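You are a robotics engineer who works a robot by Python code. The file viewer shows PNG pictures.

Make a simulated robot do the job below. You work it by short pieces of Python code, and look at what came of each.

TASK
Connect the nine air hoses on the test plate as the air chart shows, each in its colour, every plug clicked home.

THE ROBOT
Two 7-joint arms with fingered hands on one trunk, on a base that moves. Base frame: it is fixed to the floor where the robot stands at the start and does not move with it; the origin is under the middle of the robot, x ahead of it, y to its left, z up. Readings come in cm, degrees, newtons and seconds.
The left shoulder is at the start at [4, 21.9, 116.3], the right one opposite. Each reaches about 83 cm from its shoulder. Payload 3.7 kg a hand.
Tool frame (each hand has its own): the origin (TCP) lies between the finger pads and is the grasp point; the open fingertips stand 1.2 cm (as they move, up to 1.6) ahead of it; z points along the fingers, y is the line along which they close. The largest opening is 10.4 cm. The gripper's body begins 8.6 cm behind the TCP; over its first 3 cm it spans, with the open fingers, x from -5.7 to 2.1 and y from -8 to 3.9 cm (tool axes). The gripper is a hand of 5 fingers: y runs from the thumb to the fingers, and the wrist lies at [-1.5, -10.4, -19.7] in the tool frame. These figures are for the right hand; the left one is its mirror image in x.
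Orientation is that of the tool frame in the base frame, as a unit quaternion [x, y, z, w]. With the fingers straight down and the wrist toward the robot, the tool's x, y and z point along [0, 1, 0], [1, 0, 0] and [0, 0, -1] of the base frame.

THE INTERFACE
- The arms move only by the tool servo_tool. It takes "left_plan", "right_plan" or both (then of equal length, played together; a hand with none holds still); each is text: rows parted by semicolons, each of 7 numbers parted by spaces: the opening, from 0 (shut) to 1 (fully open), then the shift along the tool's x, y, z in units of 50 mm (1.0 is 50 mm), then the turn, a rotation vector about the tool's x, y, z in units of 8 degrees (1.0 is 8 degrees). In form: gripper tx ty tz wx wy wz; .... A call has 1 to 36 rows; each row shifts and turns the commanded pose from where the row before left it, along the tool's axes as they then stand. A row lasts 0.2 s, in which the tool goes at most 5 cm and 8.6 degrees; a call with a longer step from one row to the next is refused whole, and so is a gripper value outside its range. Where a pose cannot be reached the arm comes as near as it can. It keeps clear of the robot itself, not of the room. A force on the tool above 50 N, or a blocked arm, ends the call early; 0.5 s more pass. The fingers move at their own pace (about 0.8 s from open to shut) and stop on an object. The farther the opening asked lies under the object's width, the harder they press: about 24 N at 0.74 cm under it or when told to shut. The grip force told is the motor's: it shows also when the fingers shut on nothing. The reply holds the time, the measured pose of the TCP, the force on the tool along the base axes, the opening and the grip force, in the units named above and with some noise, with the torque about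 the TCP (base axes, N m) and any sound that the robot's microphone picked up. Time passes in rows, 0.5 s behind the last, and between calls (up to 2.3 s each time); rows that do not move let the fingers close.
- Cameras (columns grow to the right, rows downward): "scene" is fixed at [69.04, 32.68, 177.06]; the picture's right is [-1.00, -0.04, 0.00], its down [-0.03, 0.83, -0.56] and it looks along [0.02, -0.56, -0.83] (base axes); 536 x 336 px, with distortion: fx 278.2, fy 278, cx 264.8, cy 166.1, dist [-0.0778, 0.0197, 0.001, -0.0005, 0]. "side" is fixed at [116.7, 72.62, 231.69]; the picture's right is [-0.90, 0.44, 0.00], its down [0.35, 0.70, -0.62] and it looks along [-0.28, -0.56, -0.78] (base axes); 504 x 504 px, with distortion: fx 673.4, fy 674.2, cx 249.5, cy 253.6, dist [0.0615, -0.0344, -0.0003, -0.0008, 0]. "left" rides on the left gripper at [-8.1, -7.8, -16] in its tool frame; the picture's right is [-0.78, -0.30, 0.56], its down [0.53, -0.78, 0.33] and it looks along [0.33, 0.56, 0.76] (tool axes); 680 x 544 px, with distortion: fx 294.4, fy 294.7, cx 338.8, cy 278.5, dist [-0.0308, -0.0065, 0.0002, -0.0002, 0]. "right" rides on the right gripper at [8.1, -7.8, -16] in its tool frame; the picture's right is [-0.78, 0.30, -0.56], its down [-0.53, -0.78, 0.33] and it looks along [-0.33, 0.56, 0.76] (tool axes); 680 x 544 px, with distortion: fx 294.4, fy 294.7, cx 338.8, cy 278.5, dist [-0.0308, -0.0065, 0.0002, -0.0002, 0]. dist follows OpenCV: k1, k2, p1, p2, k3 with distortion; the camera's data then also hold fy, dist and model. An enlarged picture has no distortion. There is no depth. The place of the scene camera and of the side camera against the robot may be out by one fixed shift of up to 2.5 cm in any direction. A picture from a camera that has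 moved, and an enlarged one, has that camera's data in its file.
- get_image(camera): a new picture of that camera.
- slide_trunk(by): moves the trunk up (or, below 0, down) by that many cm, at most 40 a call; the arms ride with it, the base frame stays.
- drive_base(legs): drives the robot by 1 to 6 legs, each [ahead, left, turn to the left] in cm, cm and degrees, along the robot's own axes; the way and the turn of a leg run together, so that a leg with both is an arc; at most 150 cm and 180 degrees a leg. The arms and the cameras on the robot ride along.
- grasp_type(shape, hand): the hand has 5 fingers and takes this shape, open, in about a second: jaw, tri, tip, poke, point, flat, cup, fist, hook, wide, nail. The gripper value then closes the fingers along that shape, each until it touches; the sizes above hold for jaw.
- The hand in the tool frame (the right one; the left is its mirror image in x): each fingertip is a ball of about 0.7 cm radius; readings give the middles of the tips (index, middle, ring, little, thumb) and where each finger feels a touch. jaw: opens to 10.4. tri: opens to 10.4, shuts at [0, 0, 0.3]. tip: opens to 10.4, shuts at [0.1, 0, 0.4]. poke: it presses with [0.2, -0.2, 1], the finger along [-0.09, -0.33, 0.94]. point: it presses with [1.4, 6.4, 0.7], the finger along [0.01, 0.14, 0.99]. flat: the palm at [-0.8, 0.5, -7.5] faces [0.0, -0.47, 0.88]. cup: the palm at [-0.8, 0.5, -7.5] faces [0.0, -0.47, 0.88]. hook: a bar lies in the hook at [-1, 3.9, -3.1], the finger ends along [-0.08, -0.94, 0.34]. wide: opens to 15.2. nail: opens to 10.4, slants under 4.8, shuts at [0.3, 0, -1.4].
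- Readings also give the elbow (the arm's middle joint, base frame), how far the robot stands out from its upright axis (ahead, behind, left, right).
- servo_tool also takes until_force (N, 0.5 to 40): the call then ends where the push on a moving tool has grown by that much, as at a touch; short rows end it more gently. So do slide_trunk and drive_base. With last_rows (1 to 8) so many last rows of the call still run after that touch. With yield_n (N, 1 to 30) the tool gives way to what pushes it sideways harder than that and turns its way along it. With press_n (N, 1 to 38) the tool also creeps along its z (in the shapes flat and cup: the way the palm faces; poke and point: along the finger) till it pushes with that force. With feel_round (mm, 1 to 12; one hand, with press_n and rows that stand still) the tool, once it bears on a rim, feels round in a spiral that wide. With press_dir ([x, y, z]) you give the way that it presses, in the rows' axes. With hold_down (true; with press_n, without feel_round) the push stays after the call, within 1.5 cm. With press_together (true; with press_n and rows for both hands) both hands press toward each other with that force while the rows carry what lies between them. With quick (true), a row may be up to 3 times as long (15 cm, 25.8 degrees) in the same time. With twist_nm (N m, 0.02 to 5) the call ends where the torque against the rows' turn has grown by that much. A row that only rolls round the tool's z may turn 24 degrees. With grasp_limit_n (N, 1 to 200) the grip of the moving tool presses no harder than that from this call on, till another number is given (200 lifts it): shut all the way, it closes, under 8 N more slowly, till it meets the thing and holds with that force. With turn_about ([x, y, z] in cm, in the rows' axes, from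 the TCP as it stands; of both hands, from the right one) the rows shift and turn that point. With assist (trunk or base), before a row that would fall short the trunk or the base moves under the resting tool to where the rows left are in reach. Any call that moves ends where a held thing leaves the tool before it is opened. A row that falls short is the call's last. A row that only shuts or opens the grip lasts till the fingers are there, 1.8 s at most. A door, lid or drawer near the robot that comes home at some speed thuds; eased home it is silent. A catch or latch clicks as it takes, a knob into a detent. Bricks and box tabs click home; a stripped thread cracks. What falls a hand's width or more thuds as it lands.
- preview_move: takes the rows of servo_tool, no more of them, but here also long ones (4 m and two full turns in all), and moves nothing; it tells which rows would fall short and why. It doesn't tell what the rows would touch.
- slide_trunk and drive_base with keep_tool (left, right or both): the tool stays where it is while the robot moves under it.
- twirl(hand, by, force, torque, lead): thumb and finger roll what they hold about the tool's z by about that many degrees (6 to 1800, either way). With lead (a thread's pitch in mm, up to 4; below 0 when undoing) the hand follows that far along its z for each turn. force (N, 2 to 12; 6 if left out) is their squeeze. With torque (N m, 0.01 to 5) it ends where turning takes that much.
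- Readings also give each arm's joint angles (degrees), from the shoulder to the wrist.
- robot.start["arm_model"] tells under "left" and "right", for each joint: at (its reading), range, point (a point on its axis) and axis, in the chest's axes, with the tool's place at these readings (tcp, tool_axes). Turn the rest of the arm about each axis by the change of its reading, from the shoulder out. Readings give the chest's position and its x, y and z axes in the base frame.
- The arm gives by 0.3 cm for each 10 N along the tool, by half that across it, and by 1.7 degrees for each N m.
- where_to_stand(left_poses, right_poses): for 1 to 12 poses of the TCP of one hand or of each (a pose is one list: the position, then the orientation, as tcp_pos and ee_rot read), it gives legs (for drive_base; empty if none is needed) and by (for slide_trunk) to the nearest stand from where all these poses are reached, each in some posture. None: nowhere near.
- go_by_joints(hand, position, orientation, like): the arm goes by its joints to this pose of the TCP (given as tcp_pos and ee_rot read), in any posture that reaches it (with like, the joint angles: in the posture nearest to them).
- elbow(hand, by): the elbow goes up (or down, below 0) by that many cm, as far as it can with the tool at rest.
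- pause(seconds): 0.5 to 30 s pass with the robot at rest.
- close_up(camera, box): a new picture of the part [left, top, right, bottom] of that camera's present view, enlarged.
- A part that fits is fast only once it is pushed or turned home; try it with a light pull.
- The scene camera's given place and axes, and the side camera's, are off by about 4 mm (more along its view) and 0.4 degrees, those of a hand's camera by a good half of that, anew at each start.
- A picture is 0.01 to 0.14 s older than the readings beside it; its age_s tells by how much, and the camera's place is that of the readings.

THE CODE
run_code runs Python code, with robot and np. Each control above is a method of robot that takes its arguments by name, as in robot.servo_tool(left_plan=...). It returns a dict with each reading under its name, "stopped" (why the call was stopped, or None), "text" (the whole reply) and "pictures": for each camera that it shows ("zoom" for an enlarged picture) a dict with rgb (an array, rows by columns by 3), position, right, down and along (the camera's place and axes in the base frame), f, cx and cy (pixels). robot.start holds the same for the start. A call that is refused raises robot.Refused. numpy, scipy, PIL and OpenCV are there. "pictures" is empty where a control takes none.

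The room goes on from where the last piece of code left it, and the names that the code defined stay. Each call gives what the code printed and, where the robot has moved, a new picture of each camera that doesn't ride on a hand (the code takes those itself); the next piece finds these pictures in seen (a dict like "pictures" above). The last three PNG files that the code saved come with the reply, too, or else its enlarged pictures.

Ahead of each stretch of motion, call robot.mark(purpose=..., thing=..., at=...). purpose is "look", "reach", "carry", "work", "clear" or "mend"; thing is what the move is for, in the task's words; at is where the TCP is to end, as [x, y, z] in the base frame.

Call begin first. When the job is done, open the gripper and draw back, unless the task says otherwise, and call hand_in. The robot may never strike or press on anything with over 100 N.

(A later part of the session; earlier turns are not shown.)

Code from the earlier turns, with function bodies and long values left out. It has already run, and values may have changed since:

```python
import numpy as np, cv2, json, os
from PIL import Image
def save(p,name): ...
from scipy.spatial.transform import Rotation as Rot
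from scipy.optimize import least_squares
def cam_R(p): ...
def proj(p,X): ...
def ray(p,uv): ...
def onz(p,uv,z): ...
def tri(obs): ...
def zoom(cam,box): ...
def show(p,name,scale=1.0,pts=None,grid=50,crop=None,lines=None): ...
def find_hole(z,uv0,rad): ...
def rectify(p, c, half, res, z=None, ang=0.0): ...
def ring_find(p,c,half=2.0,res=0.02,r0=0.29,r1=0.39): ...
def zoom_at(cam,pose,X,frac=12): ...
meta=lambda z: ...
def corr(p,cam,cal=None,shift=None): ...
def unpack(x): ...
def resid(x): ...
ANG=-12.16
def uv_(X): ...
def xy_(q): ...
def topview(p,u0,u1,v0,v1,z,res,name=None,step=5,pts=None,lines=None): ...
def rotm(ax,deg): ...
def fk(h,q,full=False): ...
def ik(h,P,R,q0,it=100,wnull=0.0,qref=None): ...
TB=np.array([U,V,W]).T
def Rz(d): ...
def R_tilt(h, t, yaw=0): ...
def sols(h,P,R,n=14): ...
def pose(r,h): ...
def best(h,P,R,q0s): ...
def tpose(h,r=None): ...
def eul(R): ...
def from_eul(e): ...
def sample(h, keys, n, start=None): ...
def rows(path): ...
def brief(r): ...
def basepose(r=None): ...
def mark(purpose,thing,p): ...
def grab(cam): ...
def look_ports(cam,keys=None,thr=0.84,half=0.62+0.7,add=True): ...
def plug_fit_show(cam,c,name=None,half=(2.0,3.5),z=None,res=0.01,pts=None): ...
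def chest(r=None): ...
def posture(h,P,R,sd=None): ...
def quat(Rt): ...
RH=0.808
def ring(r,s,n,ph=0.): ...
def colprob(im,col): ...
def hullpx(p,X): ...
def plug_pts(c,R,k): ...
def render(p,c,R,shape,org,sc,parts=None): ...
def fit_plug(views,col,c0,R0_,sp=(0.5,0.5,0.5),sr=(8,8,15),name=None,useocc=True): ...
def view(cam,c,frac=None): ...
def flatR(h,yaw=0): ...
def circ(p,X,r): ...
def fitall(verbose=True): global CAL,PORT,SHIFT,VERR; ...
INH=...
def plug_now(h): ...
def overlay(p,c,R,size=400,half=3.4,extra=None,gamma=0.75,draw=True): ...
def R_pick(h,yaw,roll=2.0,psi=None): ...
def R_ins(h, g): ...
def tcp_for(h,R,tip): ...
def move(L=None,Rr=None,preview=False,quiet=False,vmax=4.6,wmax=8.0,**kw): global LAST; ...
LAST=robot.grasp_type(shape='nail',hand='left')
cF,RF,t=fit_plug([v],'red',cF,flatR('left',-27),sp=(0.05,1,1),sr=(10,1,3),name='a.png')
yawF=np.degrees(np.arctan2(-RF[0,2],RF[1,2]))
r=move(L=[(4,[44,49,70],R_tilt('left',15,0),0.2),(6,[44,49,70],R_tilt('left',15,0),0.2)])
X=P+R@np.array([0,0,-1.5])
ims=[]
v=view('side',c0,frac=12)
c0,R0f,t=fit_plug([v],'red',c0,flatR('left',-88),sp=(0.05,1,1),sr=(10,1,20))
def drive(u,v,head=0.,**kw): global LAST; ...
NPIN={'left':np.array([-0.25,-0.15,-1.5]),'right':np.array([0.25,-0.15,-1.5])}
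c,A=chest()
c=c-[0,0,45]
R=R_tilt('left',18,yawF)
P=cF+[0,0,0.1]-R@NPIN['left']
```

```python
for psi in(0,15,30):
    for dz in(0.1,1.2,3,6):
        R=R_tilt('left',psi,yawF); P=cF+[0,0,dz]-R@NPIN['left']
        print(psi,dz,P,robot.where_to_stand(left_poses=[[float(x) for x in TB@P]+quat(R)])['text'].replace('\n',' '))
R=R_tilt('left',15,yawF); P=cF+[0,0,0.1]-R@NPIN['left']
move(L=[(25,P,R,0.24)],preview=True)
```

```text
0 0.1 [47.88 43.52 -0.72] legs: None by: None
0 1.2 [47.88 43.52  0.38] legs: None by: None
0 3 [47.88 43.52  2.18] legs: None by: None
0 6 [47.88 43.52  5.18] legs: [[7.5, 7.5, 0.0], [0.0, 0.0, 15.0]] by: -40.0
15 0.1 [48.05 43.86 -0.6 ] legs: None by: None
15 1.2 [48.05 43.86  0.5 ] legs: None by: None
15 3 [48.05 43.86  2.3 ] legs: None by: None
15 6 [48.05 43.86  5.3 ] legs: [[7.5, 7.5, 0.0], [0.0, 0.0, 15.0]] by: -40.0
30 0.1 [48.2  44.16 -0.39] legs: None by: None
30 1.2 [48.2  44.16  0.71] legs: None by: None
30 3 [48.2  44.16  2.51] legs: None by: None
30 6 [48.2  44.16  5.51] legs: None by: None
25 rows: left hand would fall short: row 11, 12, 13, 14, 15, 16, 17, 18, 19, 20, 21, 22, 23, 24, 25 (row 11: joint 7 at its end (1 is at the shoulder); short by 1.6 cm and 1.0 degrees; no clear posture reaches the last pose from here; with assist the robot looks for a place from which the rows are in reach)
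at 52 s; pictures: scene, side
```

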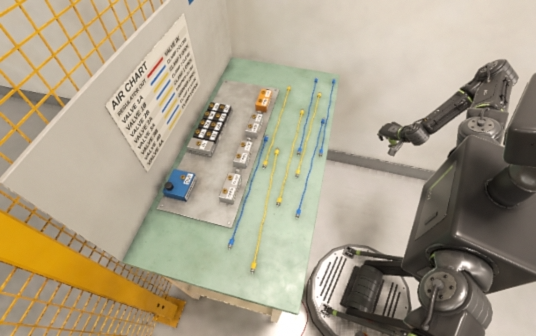

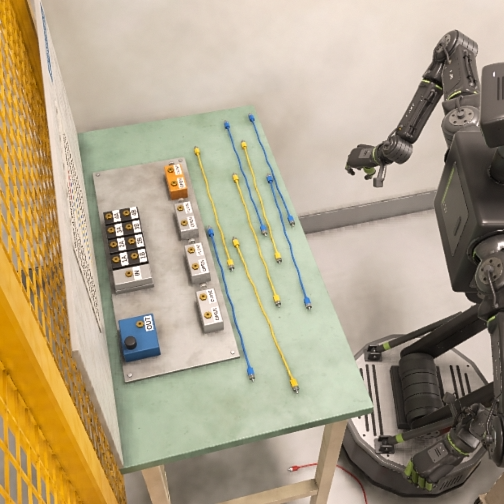

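```python
mark('mend','red hose on the floor',[44,49,25])
LAST=robot.slide_trunk(by=-25); brief(LAST); print(LAST['stands out'],LAST['chest position'],LAST['trunk travel left (down, up)'])
if LAST['stopped'] is None and LAST['stands out'][1]<50:
    LAST=robot.slide_trunk(by=max(-20,LAST['trunk travel left (down, up)'][0])); brief(LAST); print(LAST['stands out'],LAST['chest position'],LAST['trunk travel left (down, up)'])
save(grab('left'),'a.png')
v=view('left',cF); cF,RF,t=fit_plug([v],'red',cF,RF,sp=(0.1,1,1),sr=(10,1,3),name='b.png'); print(cF,RF[:,2])
```

```text
t=53.9 stopped=the arm was blocked (the scanner: something stands in the trunk's way); the commanded pose is now the measured one
 l P[44.25 48.78 66.57] e[-0.3 14.8  0.1] F[-0.3 -0.1  0.2] w=2.09 gf=0.1 q[  36   79 -130  116  -34  -69  130]
 r P[ 28.88 -41.    78.37] e[-39.4 -20.2  -0. ] F[-0.   0.6  0.5] w=3.09 gf=0.0 q[  64   98 -124  133   -2  -67   96]
  | stops so far: 2
  | stopped: the arm was blocked (the scanner: something stands in the trunk's way); the commanded pose is now the measured one
[27.2, 33.4, 59.8, 60.5] [21.5, 5.72, 117.89] [-41.4, 5.7]
[47.61 43.39  0.63] [0.44 0.9  0.03]
at 54 s; pictures: scene, side, a.png, b.png
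```

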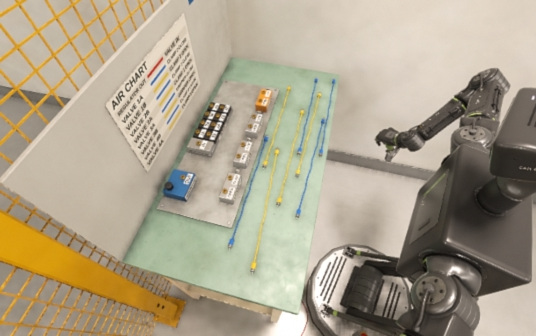

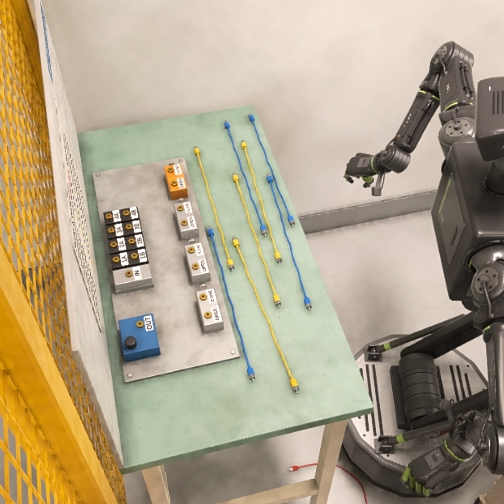

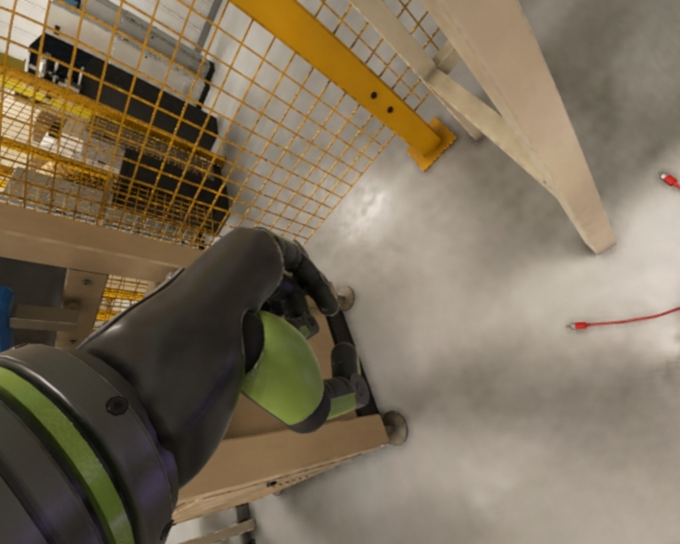

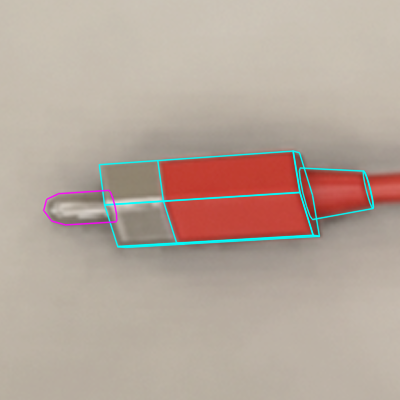

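```python
for (bu,bv,hd) in((22,11,0),(23,10,0),(22,11,3)):
  for psi in(15,22,30):
    R=R_tilt('left',psi,yawF); P=cF+[0,0,0.1]-R@NPIN['left']; rel=Rz(-hd)@(P-[bu,bv,76.4]); Rc=Rz(-hd)@R
    wr=rel+Rc@np.array([1.5,-10.4,-19.7]); cam=rel+Rc@np.array([-8.1,-7.8,-16])
    b=best('left',rel,Rc,[[10,20,-120,30,-20,-40,90]])
    print(bu,bv,hd,psi,'sw %.1f'%np.linalg.norm(wr-[3.8,22,0]),'wr r %.1f'%np.hypot(*wr[:2]),'cam r %.1f z %.1f'%(np.hypot(*cam[:2]),cam[2]+76.4),None if b is None else b[1].round())
mark('mend','red hose on the floor',[44,49,66])
drive(22.5,10.5,0,keep_tool='left')
print(TB.T@np.array(LAST['left_elbow']),TB.T@np.array(LAST['right_elbow']),LAST['stands out'],LAST['trunk travel left (down, up)'])
```

```text
22 11 0 15 sw 60.0 wr r 37.4 cam r 29.1 z 12.7 [ 11.  26. -89.  30. -94. -28. 151.]
22 11 0 22 sw 59.9 wr r 35.3 cam r 27.7 z 11.2 [  7.  24. -80.  30. -90. -30. 135.]
22 11 0 30 sw 60.3 wr r 32.9 cam r 26.4 z 9.4 [  6.  20. -76.  26. -86. -36. 124.]
23 10 0 15 sw 60.0 wr r 38.0 cam r 29.5 z 12.7 [ 10.  27. -90.  29. -95. -29. 153.]
23 10 0 22 sw 60.0 wr r 35.8 cam r 28.2 z 11.2 [  7.  25. -81.  30. -91. -31. 137.]
23 10 0 30 sw 60.3 wr r 33.4 cam r 26.8 z 9.4 [  5.  21. -77.  26. -87. -37. 126.]
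22 11 3 15 sw 60.2 wr r 37.4 cam r 29.1 z 12.7 [ 13.  24. -92.  28. -96. -27. 153.]
22 11 3 22 sw 60.1 wr r 35.3 cam r 27.7 z 11.2 [ 10.  23. -82.  28. -91. -29. 136.]
22 11 3 30 sw 60.5 wr r 32.9 cam r 26.4 z 9.4 [  8.  19. -78.  24. -88. -34. 125.]
base (array([22.15, 10.48,  0.  ]), -12.0) [23.89, 5.51, 117.82]
t=56.7 stopped=None
 l P[44.07 49.05 66.51] e[ 0.1 14.9 -0.2] F[ 0.2 -0.5  0.3] w=2.09 gf=0.0 q[  43   74 -124  117  -29  -61  112]
 r P[ 44.43 -36.39  78.41] e[-24.4 -20.2  -0.1] F[-0.6  0.2 -0.3] w=3.09 gf=0.1 q[  64   98 -124  133   -2  -67   96]
  | stops so far: 2
[ 32.42  62.31 109.52] [ 23.62 -43.03 118.13] [28.1, 33.4, 59.2, 60.5] [-41.6, 5.6]
at 57 s; pictures: scene, side
```

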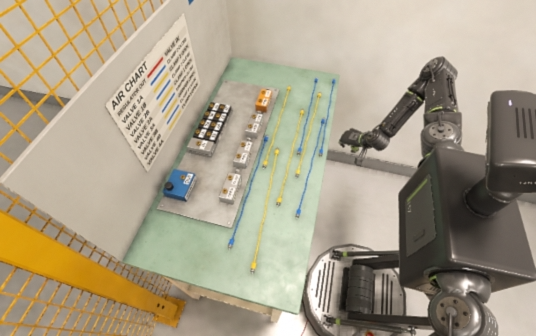

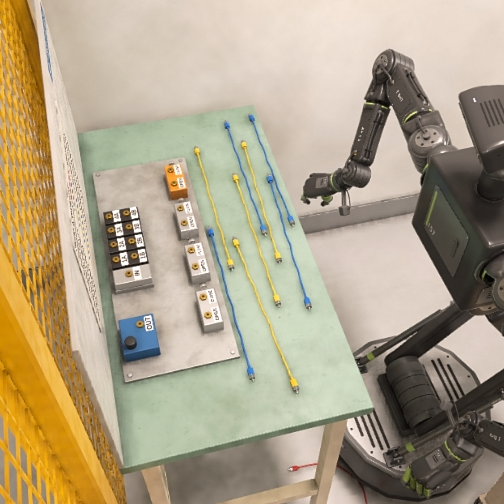

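```python
mark('mend','red hose on the floor',[44,49,25])
LAST=robot.slide_trunk(by=-40); brief(LAST); print(LAST['stands out'],LAST['chest position'],LAST['trunk travel left (down, up)'])
save(grab('left'),'a.png')
```

```text
t=62.2 stopped=None
 l P[44.2  48.95 26.45] e[ 0.1 14.9 -0.2] F[-0.  -0.8  0.4] w=2.09 gf=0.1 q[  43   74 -124  117  -29  -61  111]
 r P[ 44.45 -36.42  38.5 ] e[-24.5 -20.3  -0.1] F[-0.   0.2 -0.3] w=3.09 gf=0.0 q[  65   98 -125  133   -2  -67   96]
  | stops so far: 2
[28.2, 47.8, 59.2, 60.5] [23.87, 5.61, 77.91] [-1.6, 45.6]
at 62 s; pictures: scene, side, a.png
```

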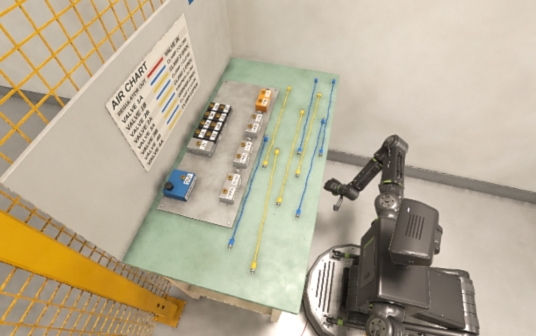

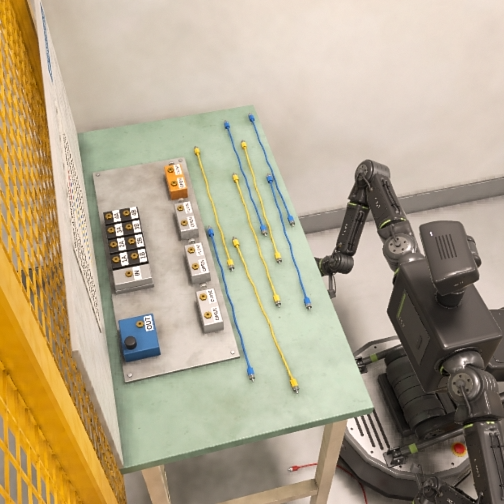

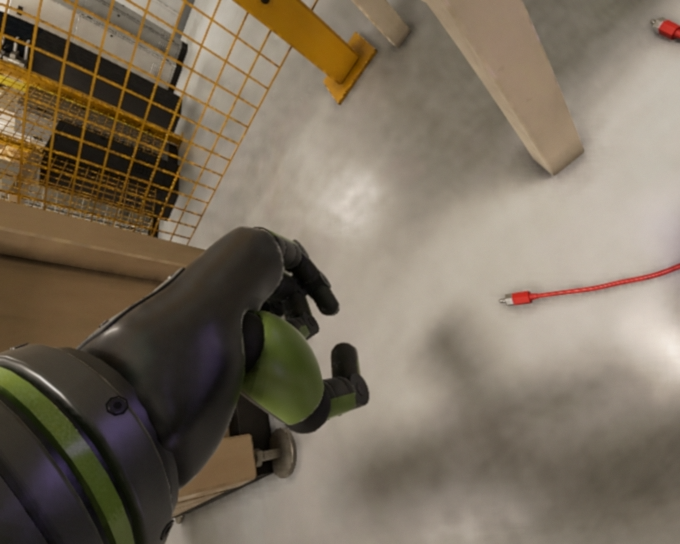

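```python
LAST=robot.slide_trunk(by=-1.5); print(LAST['stopped'],LAST['chest position'])
v=view('left',cF); cF,RF,t=fit_plug([v],'red',np.r_[cF[:2],0.7],RF,sp=(0.03,1,1),sr=(10,1,3),name='b.png'); print(cF,RF[:,2])
yawF=np.degrees(np.arctan2(-RF[0,2],RF[1,2]))
for psi in(12,18,24):
    R=R_tilt('left',psi,yawF); P=cF+[0,0,0.1]-R@NPIN['left']
    move(L=[(9,P+[0,0,4],R,0.24),(12,P-[0,0,0.3],R,0.24)],preview=True)
```

```text
None [23.82, 5.63, 76.46]
[47.69 43.26  0.7 ] [0.45 0.89 0.04]
12 rows: every row is in reach
12 rows: every row is in reach
12 rows: every row is in reach
at 63 s; pictures: scene, side, b.png
```

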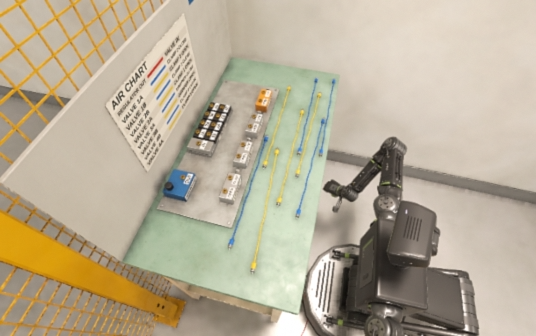

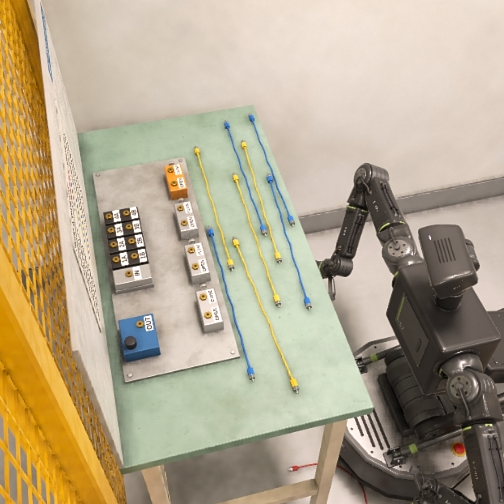

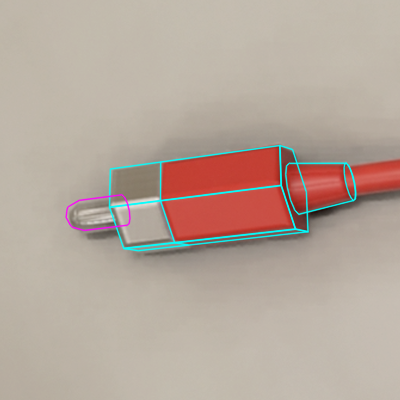

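```python
RL=R_tilt('left',24,yawF); T=cF+[0,0,0.1]-RL@NPIN['left']
mark('mend','red hose on the floor',T)
r=move(L=[(11,T+[0,0,2.5],RL,0.25)]); print(r['left_fingertips'])
v=view('left',cF); cF,RF,t=fit_plug([v],'red',np.r_[cF[:2],0.7],RF,sp=(0.05,1,1),sr=(10,1,3)); print(cF,RF[:,2])
Image.fromarray(overlay(v,cF,RF,700,4.5)).save('b.png')
```

```text
t=65.5 stopped=None
 l P[48.4  43.66  2.  ] e[-26.9  23.9  -0. ] F[ 0.4 -0.2  0. ] w=2.51 gf=0.0 q[  21   30 -120   47  -50  -45  127]
 r P[ 44.46 -36.41  36.95] e[-24.3 -20.3  -0.1] F[ 0.2  0.  -0.1] w=3.09 gf=0.2 q[  65   98 -125  133   -2  -67   96]
  | left joints allow a turn about the tool's z of: [60.0, -20.0]
  | stops so far: 2
[[-0.23, 2.0, -1.41], [0.9, -0.35, -4.7], [2.55, -0.66, -5.48], [3.57, -0.74, -6.12], [-0.21, -2.0, -1.47]]
[47.42 43.03  0.63] [0.43 0.9  0.01]
at 65 s; pictures: scene, side, b.png
```

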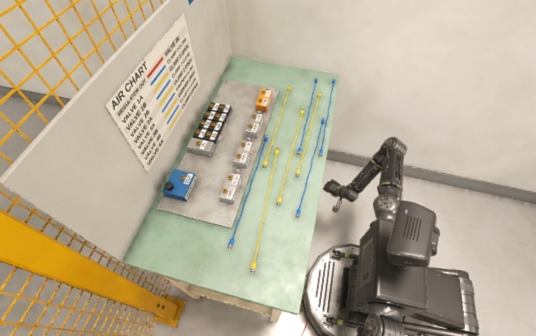

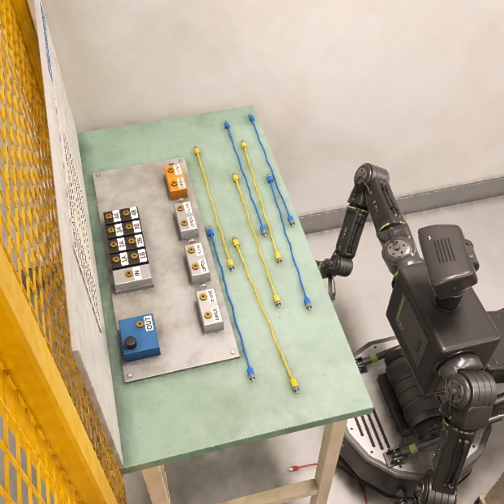

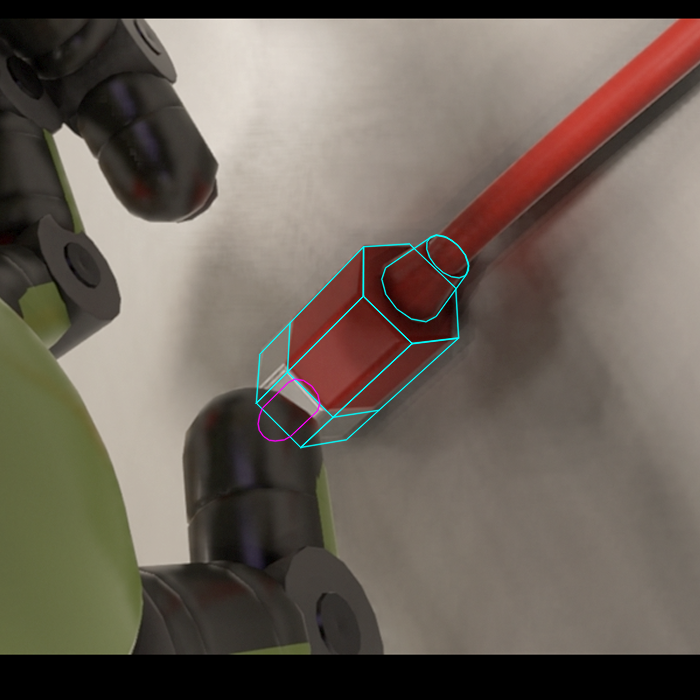

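```python
NPIN={'left':np.array([-0.22,0,-1.45]),'right':np.array([0.22,0,-1.45])}
T=np.array([47.52,43.13,0.8])+0.1*RF[:,2]*[1,1,0]-RL@NPIN['left']
mark('mend','red hose on the floor',T)
r=move(L=[(3,T+[0,0,0.9],RL,None),(7,T-[0,0,0.5],RL,None)],until_force=4); print(r['left_fingertips'])
P,R=tpose('left'); print([(P+R@np.array(r['left_fingertips'][i])) for i in(0,4)])
v=view('left',cF); Image.fromarray(overlay(v,cF,RF,700,3.5)).save('b.png')
```

```text
t=67.5 stopped=stopped in row 7 (left hand): the force on the tool changed by as much as was asked; the commanded pose now lies on the row's line, as far along as the tool got
 l P[47.66 44.14 -0.37] e[-26.7  23.9  -0. ] F[-0.4 -0.2  2.1] w=2.57 gf=0.1 q[  17   23 -121   31  -56  -42  138]
 r P[ 44.46 -36.42  36.93] e[-24.3 -20.2  -0.1] F[-0.  -0.4 -0.1] w=3.09 gf=0.1 q[  66   98 -125  133   -2  -67   96]
  | left_touch: [[-0.54, 1.53, -0.65], -, -, -, [-0.84, -1.59, -0.82]]
  | left joints allow a turn about the tool's z of: [60.0, -20.0]
  | stops so far: 2
  | stopped in row 7 (left hand): the force on the tool changed by as much as was asked; the commanded pose now lies on the row's line, as far along as the tool got
[[-0.14, 1.87, -1.39], [0.9, -0.35, -4.7], [2.55, -0.66, -5.48], [3.57, -0.74, -6.12], [-0.19, -2.05, -1.55]]
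[array([49.02, 42.68,  0.85]), array([45.47, 44.35,  0.97])]
at 67 s; pictures: scene, side, b.png
```

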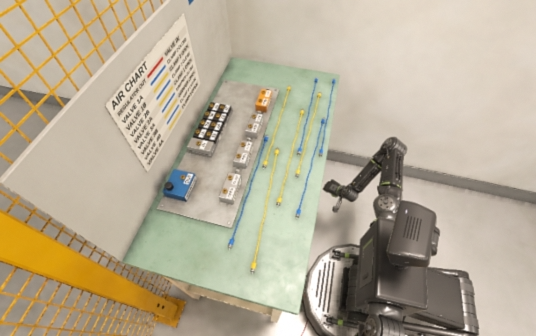

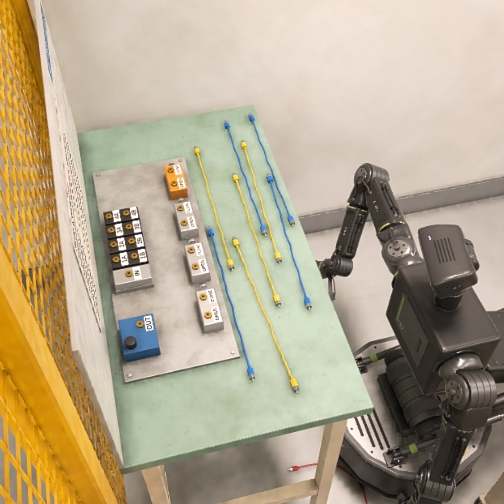

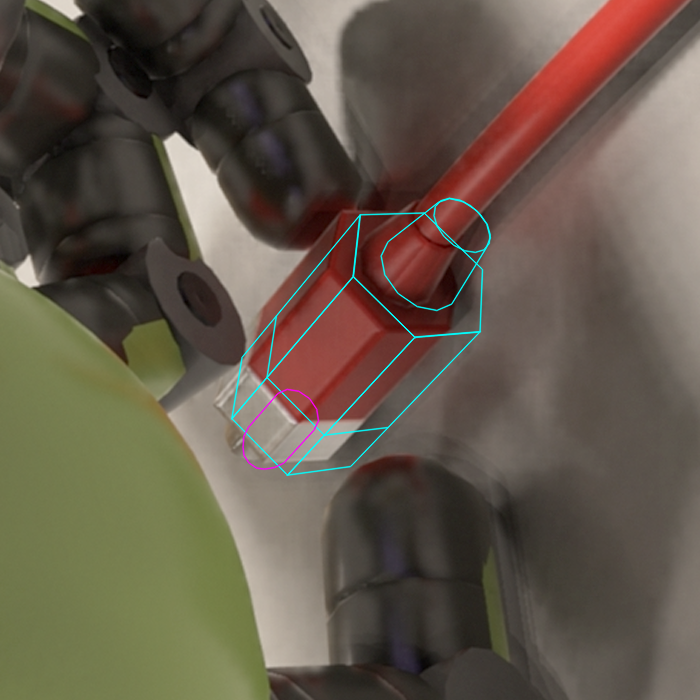

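```python
PL,_=tpose('left'); d=0.3*RL[:,1]
mark('mend','red hose on the floor',PL+[0,0,3])
r=move(L=[(1,PL+d,None,0.17),(2,PL+d,None,0.0),(5,PL+d,None,0.0),(11,PL+d+[0,0,3],None,0.0)],grasp_limit_n=14); print(r['left_fingertips'])
INH['left']=(np.array([-0.22,0,-1.35]),R_tilt('left',24).T@flatR('left'))
c,Rp=plug_now('left'); v=view('left',c); LREF=v
cl,Rl,t=fit_plug([v],'red',c,Rp,sp=(0.3,0.05,0.3),sr=(5,10,15)); P,R=tpose('left'); print('left in hand',R.T@(cl-P),R.T@Rl)
Image.fromarray(np.hstack([overlay(v,cl,Rl,600,3,draw=False),overlay(v,cl,Rl,600,3)])).save('b.png'); save(grab('left'),'a.png')
```

```text
t=70.8 stopped=None
 l P[48.06 44.    2.45] e[-26.9  24.1   0. ] F[ 0.4 -0.2 -0.3] w=1.11 gf=6.4 q[  21   32 -119   49  -51  -46  125]
 r P[ 44.45 -36.41  36.95] e[-24.3 -20.3  -0.1] F[-0.6  0.8 -0.2] w=3.09 gf=0.0 q[  65   98 -125  133   -2  -67   96]
  | left_touch: [[-0.19, 0.71, -1.04], -, -, -, [-0.34, -0.82, -1.25]]
  | left joints allow a turn about the tool's z of: [60.0, -20.0]
  | stops so far: 2
[[-0.39, 1.18, -1.44], [0.92, -0.14, -5.89], [2.55, -0.49, -6.58], [3.7, -0.5, -7.04], [-0.35, -1.32, -1.54]]
left in hand [-0.54  0.09 -0.86] [[ 0.31 -0.07  0.95]
 [ 0.1   0.99  0.04]
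 [-0.95  0.08  0.31]]
at 71 s; pictures: scene, side, b.png, a.png
```

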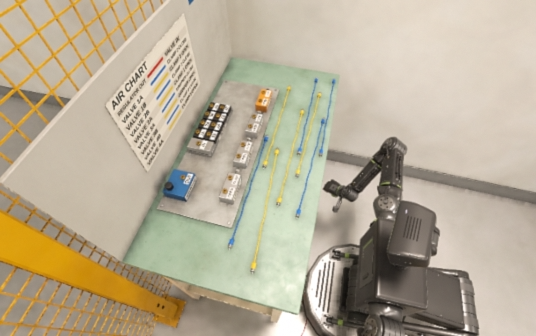

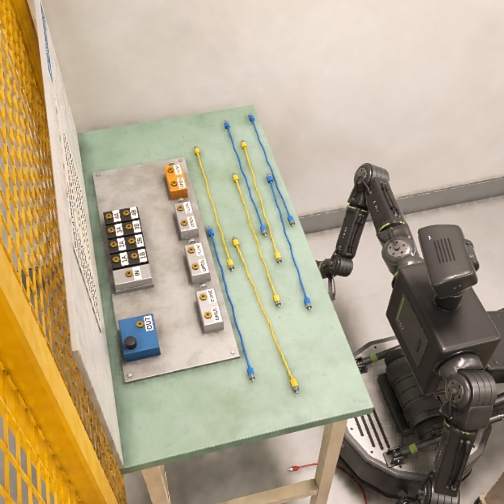

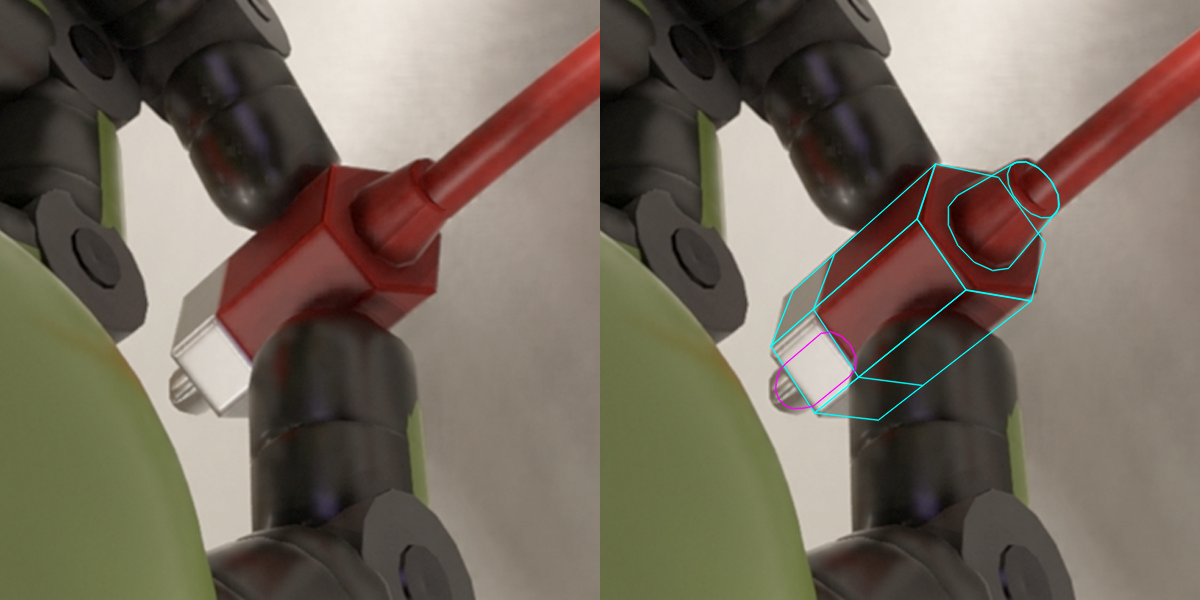

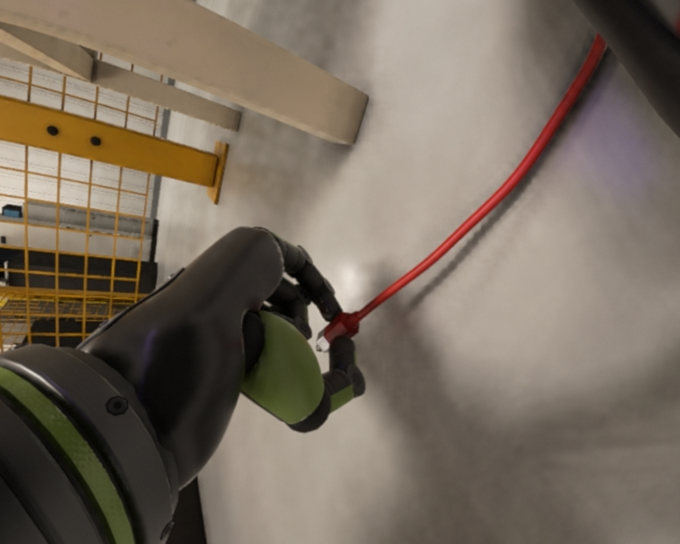

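```python
def inhand_img(h,size=500,half=2.2,c_tool=None):
    # picture of the pinch in fixed tool coordinates, free of pose noise
    p=grab(h); z=robot.close_up(camera=h,box=ZBOX[h])['pictures']['zoom']; return z
ZBOX={'left':[283,285,397,376],'right':[283,285,397,376]}
a=inhand_img('left')
LAST=robot.pause(seconds=3); brief(LAST); print(LAST['left_fingertips'])
b=inhand_img('left')
A=np.asarray(a['rgb']).astype(np.uint8); B=np.asarray(b['rgb']).astype(np.uint8)
mix=np.dstack([A[...,0],B[...,0],B[...,0]])
Image.fromarray(np.hstack([(255*(B/255.)**0.7).astype(np.uint8),(255*(mix/255.)**0.7).astype(np.uint8)])).save('a.png')
```

```text
t=73.8 stopped=None
 l P[48.07 43.99  2.46] e[-26.9  24.1   0. ] F[ 0.3 -0.6  0.2] w=1.11 gf=6.1 q[  21   32 -119   50  -51  -46  125]
 r P[ 44.45 -36.41  36.95] e[-24.3 -20.3  -0.1] F[-0.7 -0.   0. ] w=3.09 gf=0.1 q[  65   98 -125  133   -2  -67   96]
  | left_mean force: [0.01, 0.02, -0.1]
  | left_touch: [[-0.17, 0.75, -1.04], -, -, -, [-0.27, -0.8, -1.17]]
  | right_mean force: [0.01, 0.12, 0.04]
  | stops so far: 2
[[-0.39, 1.18, -1.44], [0.92, -0.14, -5.89], [2.55, -0.49, -6.58], [3.7, -0.5, -7.04], [-0.35, -1.32, -1.54]]
at 74 s; pictures: scene, side, a.png
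```

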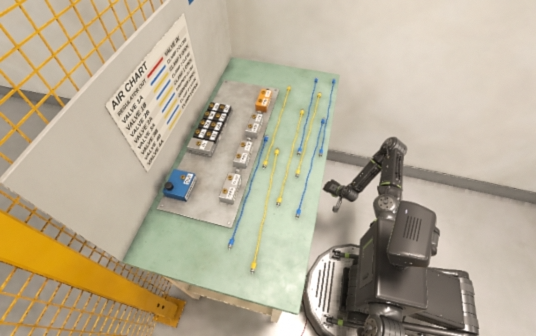

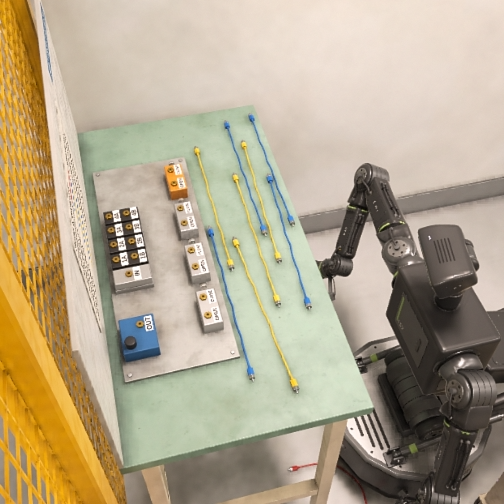

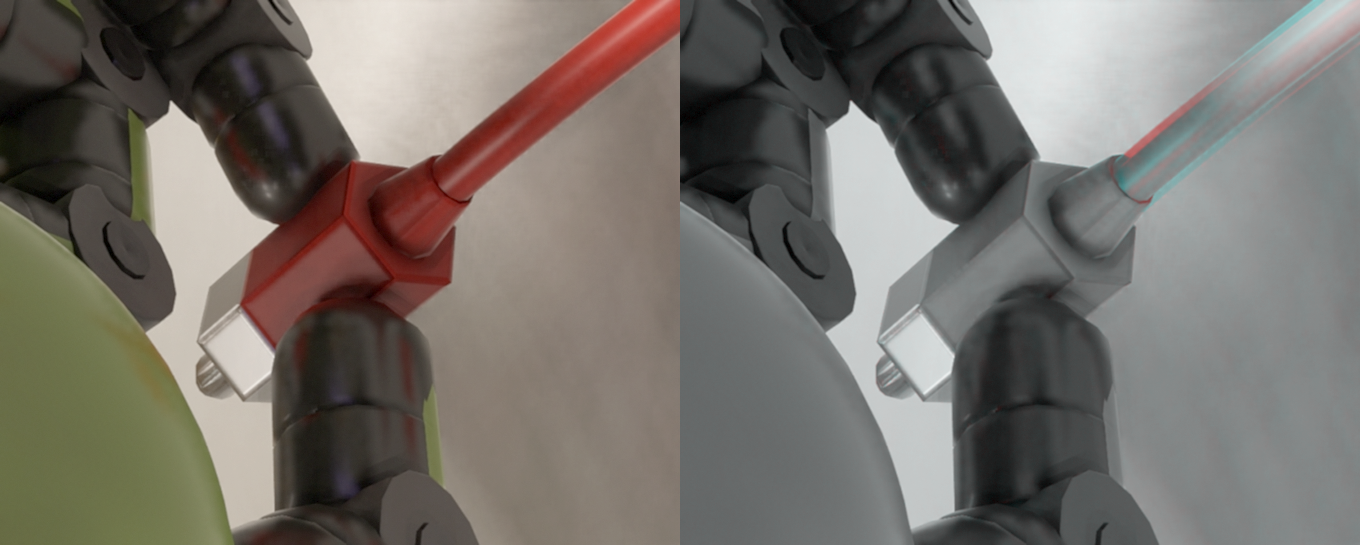

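```python
def cmp(a,b,name='a.png'):
    A=np.asarray(a['rgb']).astype(np.uint8); B=np.asarray(b['rgb']).astype(np.uint8); g=lambda x:(255*(x/255.)**0.7).astype(np.uint8)
    Image.fromarray(np.hstack([g(B),g(np.dstack([A.mean(2),B.mean(2),B.mean(2)]))])).save(name)
a=b
PL,_=tpose('left')
r=move(L=[(6,PL+[0,0,1.0],None,0.0)],grasp_limit_n=30); print(r['left_fingertips'])
b=inhand_img('left'); cmp(a,b)
```

```text
t=75.4 stopped=None
 l P[48.13 44.03  3.45] e[-26.9  24.1   0. ] F[-0.2  0.2 -1. ] w=1.07 gf=11.1 q[  22   34 -118   54  -50  -46  122]
 r P[ 44.46 -36.41  36.95] e[-24.3 -20.3  -0.1] F[-0.5 -0.6 -1. ] w=3.09 gf=0.0 q[  65   98 -125  133   -2  -67   96]
  | left_touch: [[-0.13, 0.78, -1.05], -, -, -, [-0.25, -0.85, -1.11]]
  | left joints allow a turn about the tool's z of: [60.0, -20.0]
  | stops so far: 2
[[-0.39, 1.18, -1.44], [0.92, -0.14, -5.89], [2.55, -0.49, -6.58], [3.7, -0.5, -7.04], [-0.35, -1.32, -1.54]]
at 75 s; pictures: scene, side, a.png
```

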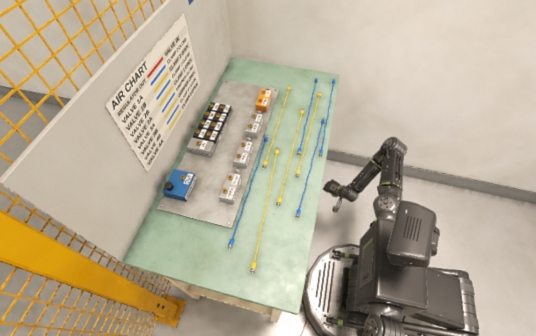

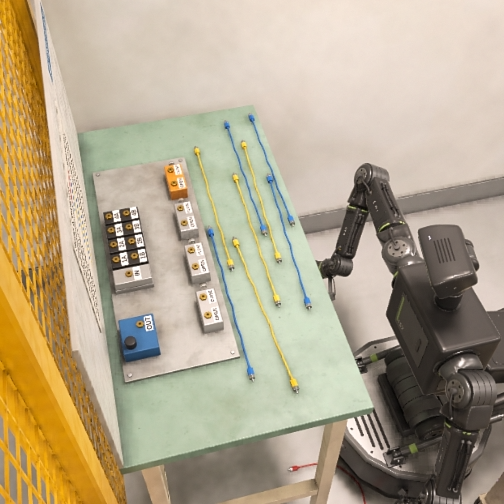

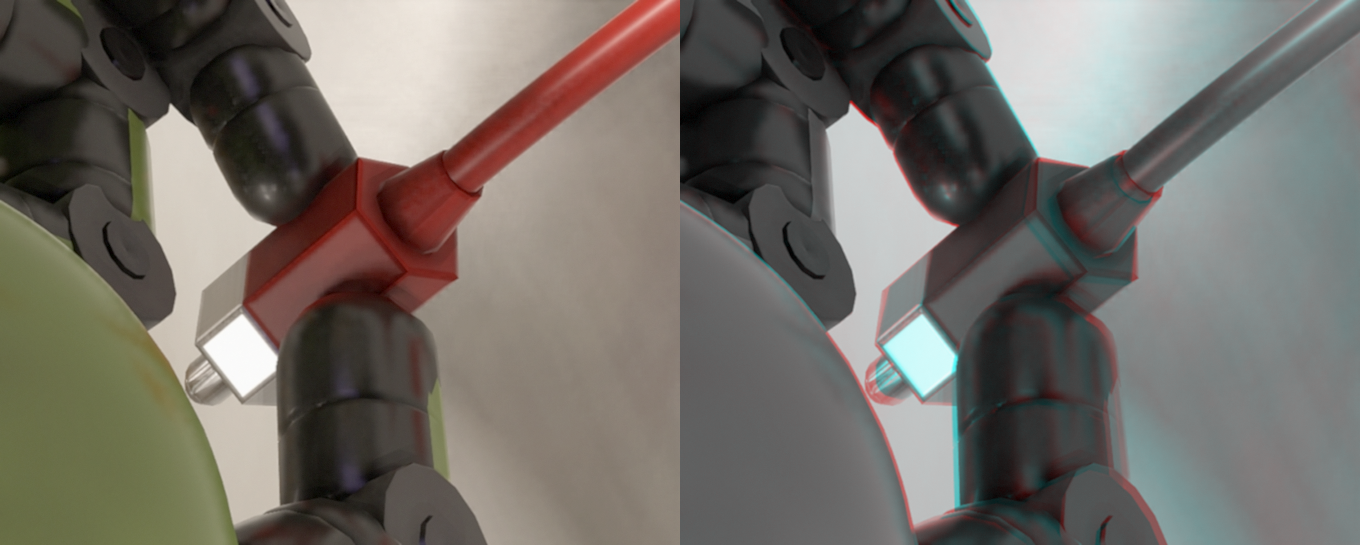

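```python
a=b
PL,_=tpose('left')
mark('mend','red hose on the floor',[47,42,15])
r=move(L=[(12,[47.5,42,15],None,0.0)]); print(r['left_fingertips'])
b=inhand_img('left'); cmp(a,b); save(grab('left'),'b.png')
```

```text
t=78.2 stopped=None
 l P[47.33 42.13 14.97] e[-26.7  24.   -0.1] F[-0.2 -0.  -1. ] w=1.05 gf=11.0 q[  33   52 -120   94  -40  -58  100]
 r P[ 44.46 -36.4   36.95] e[-24.3 -20.3  -0.1] F[ 0.4  0.5 -0.5] w=3.09 gf=0.1 q[  65   98 -125  133   -2  -67   96]
  | left_touch: [[-0.04, 0.69, -1.02], -, -, -, [-0.26, -0.75, -1.09]]
  | left joints allow a turn about the tool's z of: [60.0, -40.0]
  | stops so far: 2
[[-0.39, 1.18, -1.44], [0.92, -0.14, -5.89], [2.55, -0.49, -6.58], [3.7, -0.5, -7.04], [-0.35, -1.32, -1.54]]
at 78 s; pictures: scene, side, a.png, b.png
```

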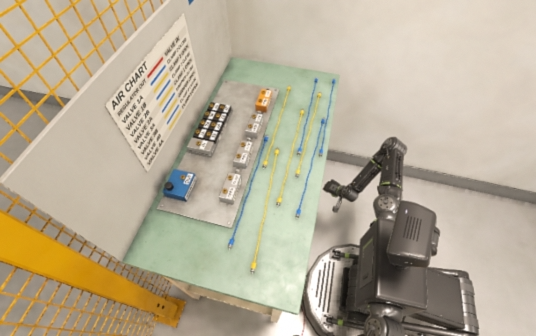

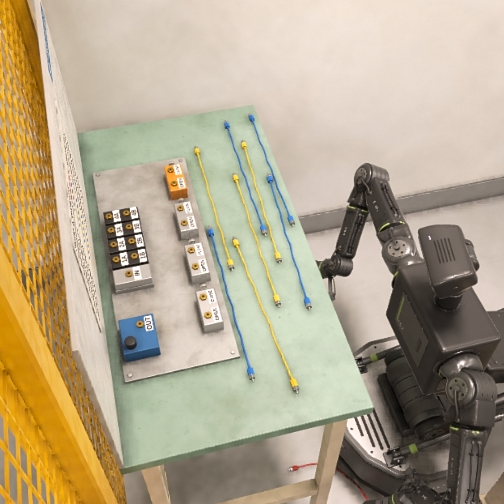

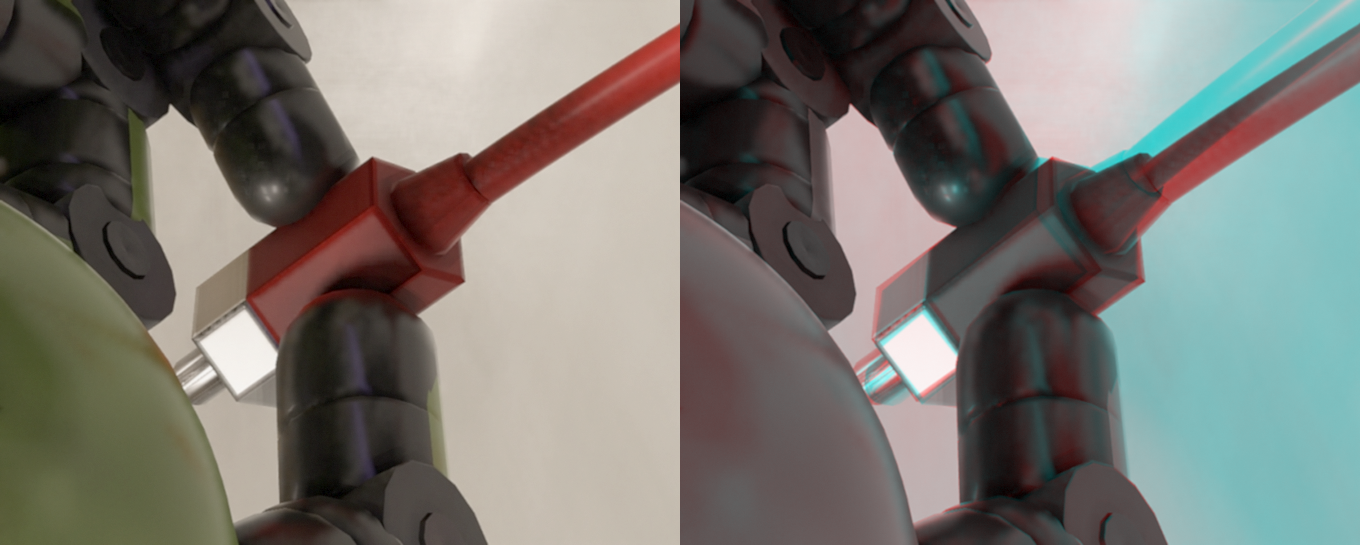

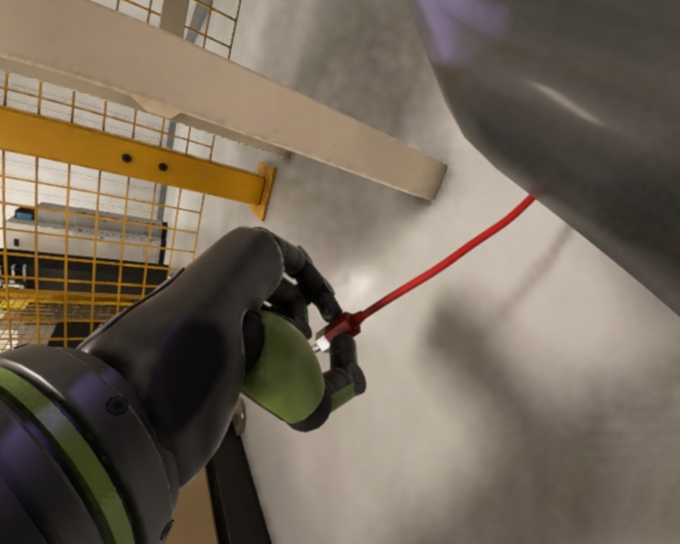

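```python
from scipy.ndimage import map_coordinates
def edge_samples(cam):
    # cam: camera place in the plug frame. returns points, tangents, kind
    P=[];T=[];K=[]
    def seg(a,b,k,n=None):
        n=n or max(2,int(np.linalg.norm(b-a)/0.14))
        for t in (np.arange(n)+.5)/n*0.8+0.1: P.append(a+t*(b-a)); T.append((b-a)/np.linalg.norm(b-a)); K.append(k)
    a,b,d=ring(RH,-0.9,6),ring(RH,0.9,6),ring(RH,1.7,6)
    vis=[]
    for i in range(6):
        j=(i+1)%6; n=(a[i]+a[j])*[1,1,0]; n/=np.linalg.norm(n); w=cam-(a[i]+a[j])/2; vis.append(n@w/np.linalg.norm(w))
    rear=cam[2]<-0.9; front=cam[2]>1.7
    for i in range(6):
        j=(i+1)%6
        if max(vis[i],vis[i-1])>0.0:
            sil=min(vis[i],vis[i-1])<0
            if sil or min(vis[i],vis[i-1])>0.25:
                seg(a[i],b[i],'c' if sil else 'cc'); seg(b[i],d[i],'s')
        if vis[i]>0.2: seg(b[i],b[j],'c')
        if vis[i]>0.15 or (rear and vis[i]<0): seg(a[i],a[j],'cc' if (rear and vis[i]>0) else 'r')
        if vis[i]>0.15 or (front and vis[i]<0): seg(d[i],d[j],'s')
    e=np.array([-cam[1],cam[0],0]); e/=np.linalg.norm(e)
    for s in(1,-1):
        seg(s*e*0.275+[0,0,1.75],s*e*0.275+[0,0,2.45],'t')
    w=cam/np.linalg.norm(cam); f=np.array([0,0,1.])-w*w[2]; f/=np.linalg.norm(f)
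    for t in np.radians([-50,-25,0,25,50]):
        P.append(np.array([0,0,2.385])+0.275*(np.cos(t)*f+np.sin(t)*e)); T.append(-np.sin(t)*f+np.cos(t)*e); K.append('t')
    if rear:
        g=np.array([cam[0],cam[1],0]); g/=np.linalg.norm(g)
        for t in np.radians(np.arange(-75,76,25)):
            P.append(np.array([0,0,-1.7])+0.31*(np.cos(t)*g+np.sin(t)*e)); T.append(-np.sin(t)*g+np.cos(t)*e); K.append('b')
    return np.array(P),np.array(T),K
def inside(poly,q,m=0): return np.array([cv2.pointPolygonTest(poly.astype(np.float32),(float(x),float(y)),True)>m for x,y in q])
def finger_caps(h,r=None):
    # rough capsules (table frame) of thumb and index ends
    r=LAST if r is None else r; P,R=tpose(h,r); ft=np.array(r[h+'_fingertips']); nail=r[h+'_shape']=='nail'
    di=np.array([0,0.85,-0.5]) if nail else np.array([0,0.55,-0.83]); dt=np.array([0,-0.88,-0.47]) if nail else np.array([0,-0.42,-0.9])
    return [(P+R@ft[0],P+R@(ft[0]+2.2*di),0.72),(P+R@ft[4],P+R@(ft[4]+2.6*dt),0.85)]
def occluded(cam,X,caps):
    out=np.zeros(len(X),bool)
    for a,b,rad in caps:
        for t in np.linspace(0,1,6):
            c=a+t*(b-a); d=X-cam; L=np.linalg.norm(d,axis=1); d=d/L[:,None]; s=d@(c-cam)
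            out|=(np.linalg.norm(c-cam-s[:,None]*d,axis=1)<rad+0.04)&(s<L+0.45)
    return out
def fit_edges(views,col,c0,R0_,sp=(0.4,0.4,0.4),sr=(8,8,15),caps=(),wins=(0.22,0.15,0.10,0.07,0.05),cp=None,Rp=None,dbg=False):
    cp=c0 if cp is None else cp; Rp=R0_ if Rp is None else Rp
    c,R=c0.copy(),R0_.copy(); IM=[]
    for p in views:
        im=np.asarray(p['rgb']).astype(np.float32); IM.append((cv2.GaussianBlur(255*(im/255)**0.6,(0,0),1.0),cv2.GaussianBlur(colprob(im,col)[0],(0,0),1.0)))
    for win in wins:
        M=[]
        for p,(im,pr) in zip(views,IM):
            camw=TB.T@p['position']; cam=R.T@(camw-c); X,T,K=edge_samples(cam); K=np.array(K)
            Xw=X@R.T+c; q=proj(p,Xw@TB.T); t=proj(p,(Xw+0.01*T@R.T)@TB.T)-q; tl=np.linalg.norm(t,axis=1); t/=tl[:,None]; n=np.c_[-t[:,1],t[:,0]]
            ppc=np.linalg.norm(proj(p,TB@c+p['right'])-proj(p,TB@c))
            ok=~occluded(camw,Xw,caps)&(tl>0.0025*ppc)
            hb=hullpx(p,np.vstack([plug_pts(c,R,'boot'),(ring(0.4,-3.2,8)@R.T+c)@TB.T])); hc=hullpx(p,np.vstack([plug_pts(c,R,'body'),plug_pts(c,R,'collar')])); hs=hullpx(p,plug_pts(c,R,'stem'))
            if cam[2]<-0.9: ok&=~((K!='b')&inside(hb,q,-0.08*ppc))
            if cam[2]<1.7: ok&=~((K=='t')&inside(hc,q,-0.08*ppc))
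            else: ok&=~((K!='t')&inside(hs,q,-0.08*ppc))
            H,W=pr.shape; ok&=(q[:,0]>5)&(q[:,0]<W-5)&(q[:,1]>5)&(q[:,1]<H-5)
            s=np.arange(-int(win*ppc*2+3),int(win*ppc*2+3)+1)*0.5
            for i in np.where(ok)[0]:
                acc=0
                for o in(-0.04*ppc,0,0.04*ppc):
                    xy=q[i]+o*t[i]+s[:,None]*n[i]; acc=acc+np.stack([map_coordinates(im[...,ch],xy[:,::-1].T,order=1,mode='nearest') for ch in range(3)],1)
                g=np.linalg.norm(np.gradient(acc/3,axis=0),axis=1)*2
                sc=np.sqrt(g)*np.exp(-0.5*(s/(win*ppc*0.8))**2); j=int(np.argmax(sc))
                while 0<j<len(s)-1 and max(g[j-1],g[j+1])>g[j]: j+=1 if g[j+1]>g[j-1] else -1
                if j in(0,len(s)-1) or g[j]<2.0: continue
                e=q[i]+s[j]*n[i]
                if K[i] in('c','r','cc','b'):
                    side=[map_coordinates(pr,[[(e+k*0.07*ppc*n[i])[1]],[(e+k*0.07*ppc*n[i])[0]]],order=1)[0] for k in(1,-1)]
                    if max(side)<0.4: continue
                M.append((p,X[i],e,n[i],ppc,min(1,g[j]/8)*{'c':1,'r':1,'cc':0.6,'b':0.7,'s':0.6,'t':1.0}[K[i]]))
        if len(M)<8: print('few edges',len(M)); break
        groups=[[m for m in M if m[0] is p] for p in views]; groups=[(g[0][0],np.array([m[1] for m in g]),np.array([m[2] for m in g]),np.array([m[3] for m in g]),g[0][4],np.array([m[5] for m in g])) for g in groups if g]
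        def res(x):
            cc=c+x[:3]; RR_=R@Rot.from_rotvec(x[3:]).as_matrix()
            r=[w*np.sum((proj(p,(X@RR_.T+cc)@TB.T)-e)*n,1)/ppc/0.03 for p,X,e,n,ppc,w in groups]
            return np.concatenate(r+[1.5*Rp.T@(cc-cp)/np.array(sp),1.5*np.degrees(Rot.from_matrix(Rp.T@RR_).as_rotvec())/np.array(sr)])
        sol=least_squares(res,np.zeros(6),loss='cauchy',f_scale=1.0,max_nfev=30); c=c+sol.x[:3]; R=R@Rot.from_rotvec(sol.x[3:]).as_matrix()
    if dbg: print('edges',len(M),'inliers',int((np.abs(sol.fun[:-6])<1).sum()))
    return c,R
c,Rp=plug_now('left'); v=view('left',c); P,R=tpose('left')
c0,R00,t=fit_plug([v],'red',c,Rp,sp=(0.3,0.05,0.3),sr=(5,15,15))
cl,Rl=fit_edges([v],'red',c0,R00,caps=finger_caps('left'),dbg=True); print('left in hand',R.T@(c0-P),R.T@R00[:,2],'->',R.T@(cl-P),R.T@Rl[:,2],R.T@Rl[:,1])
Image.fromarray(np.hstack([overlay(v,c0,R00,650,2.6),overlay(v,cl,Rl,650,2.6)])).save('b.png')
```

```text
edges 86 inliers 79
left in hand [-0.36  0.09 -0.85] [ 0.99 -0.01  0.11] -> [-0.37  0.11 -0.85] [ 0.99 -0.02  0.1 ] [ 0.03  0.99 -0.1 ]
at 78 s; pictures: b.png
```

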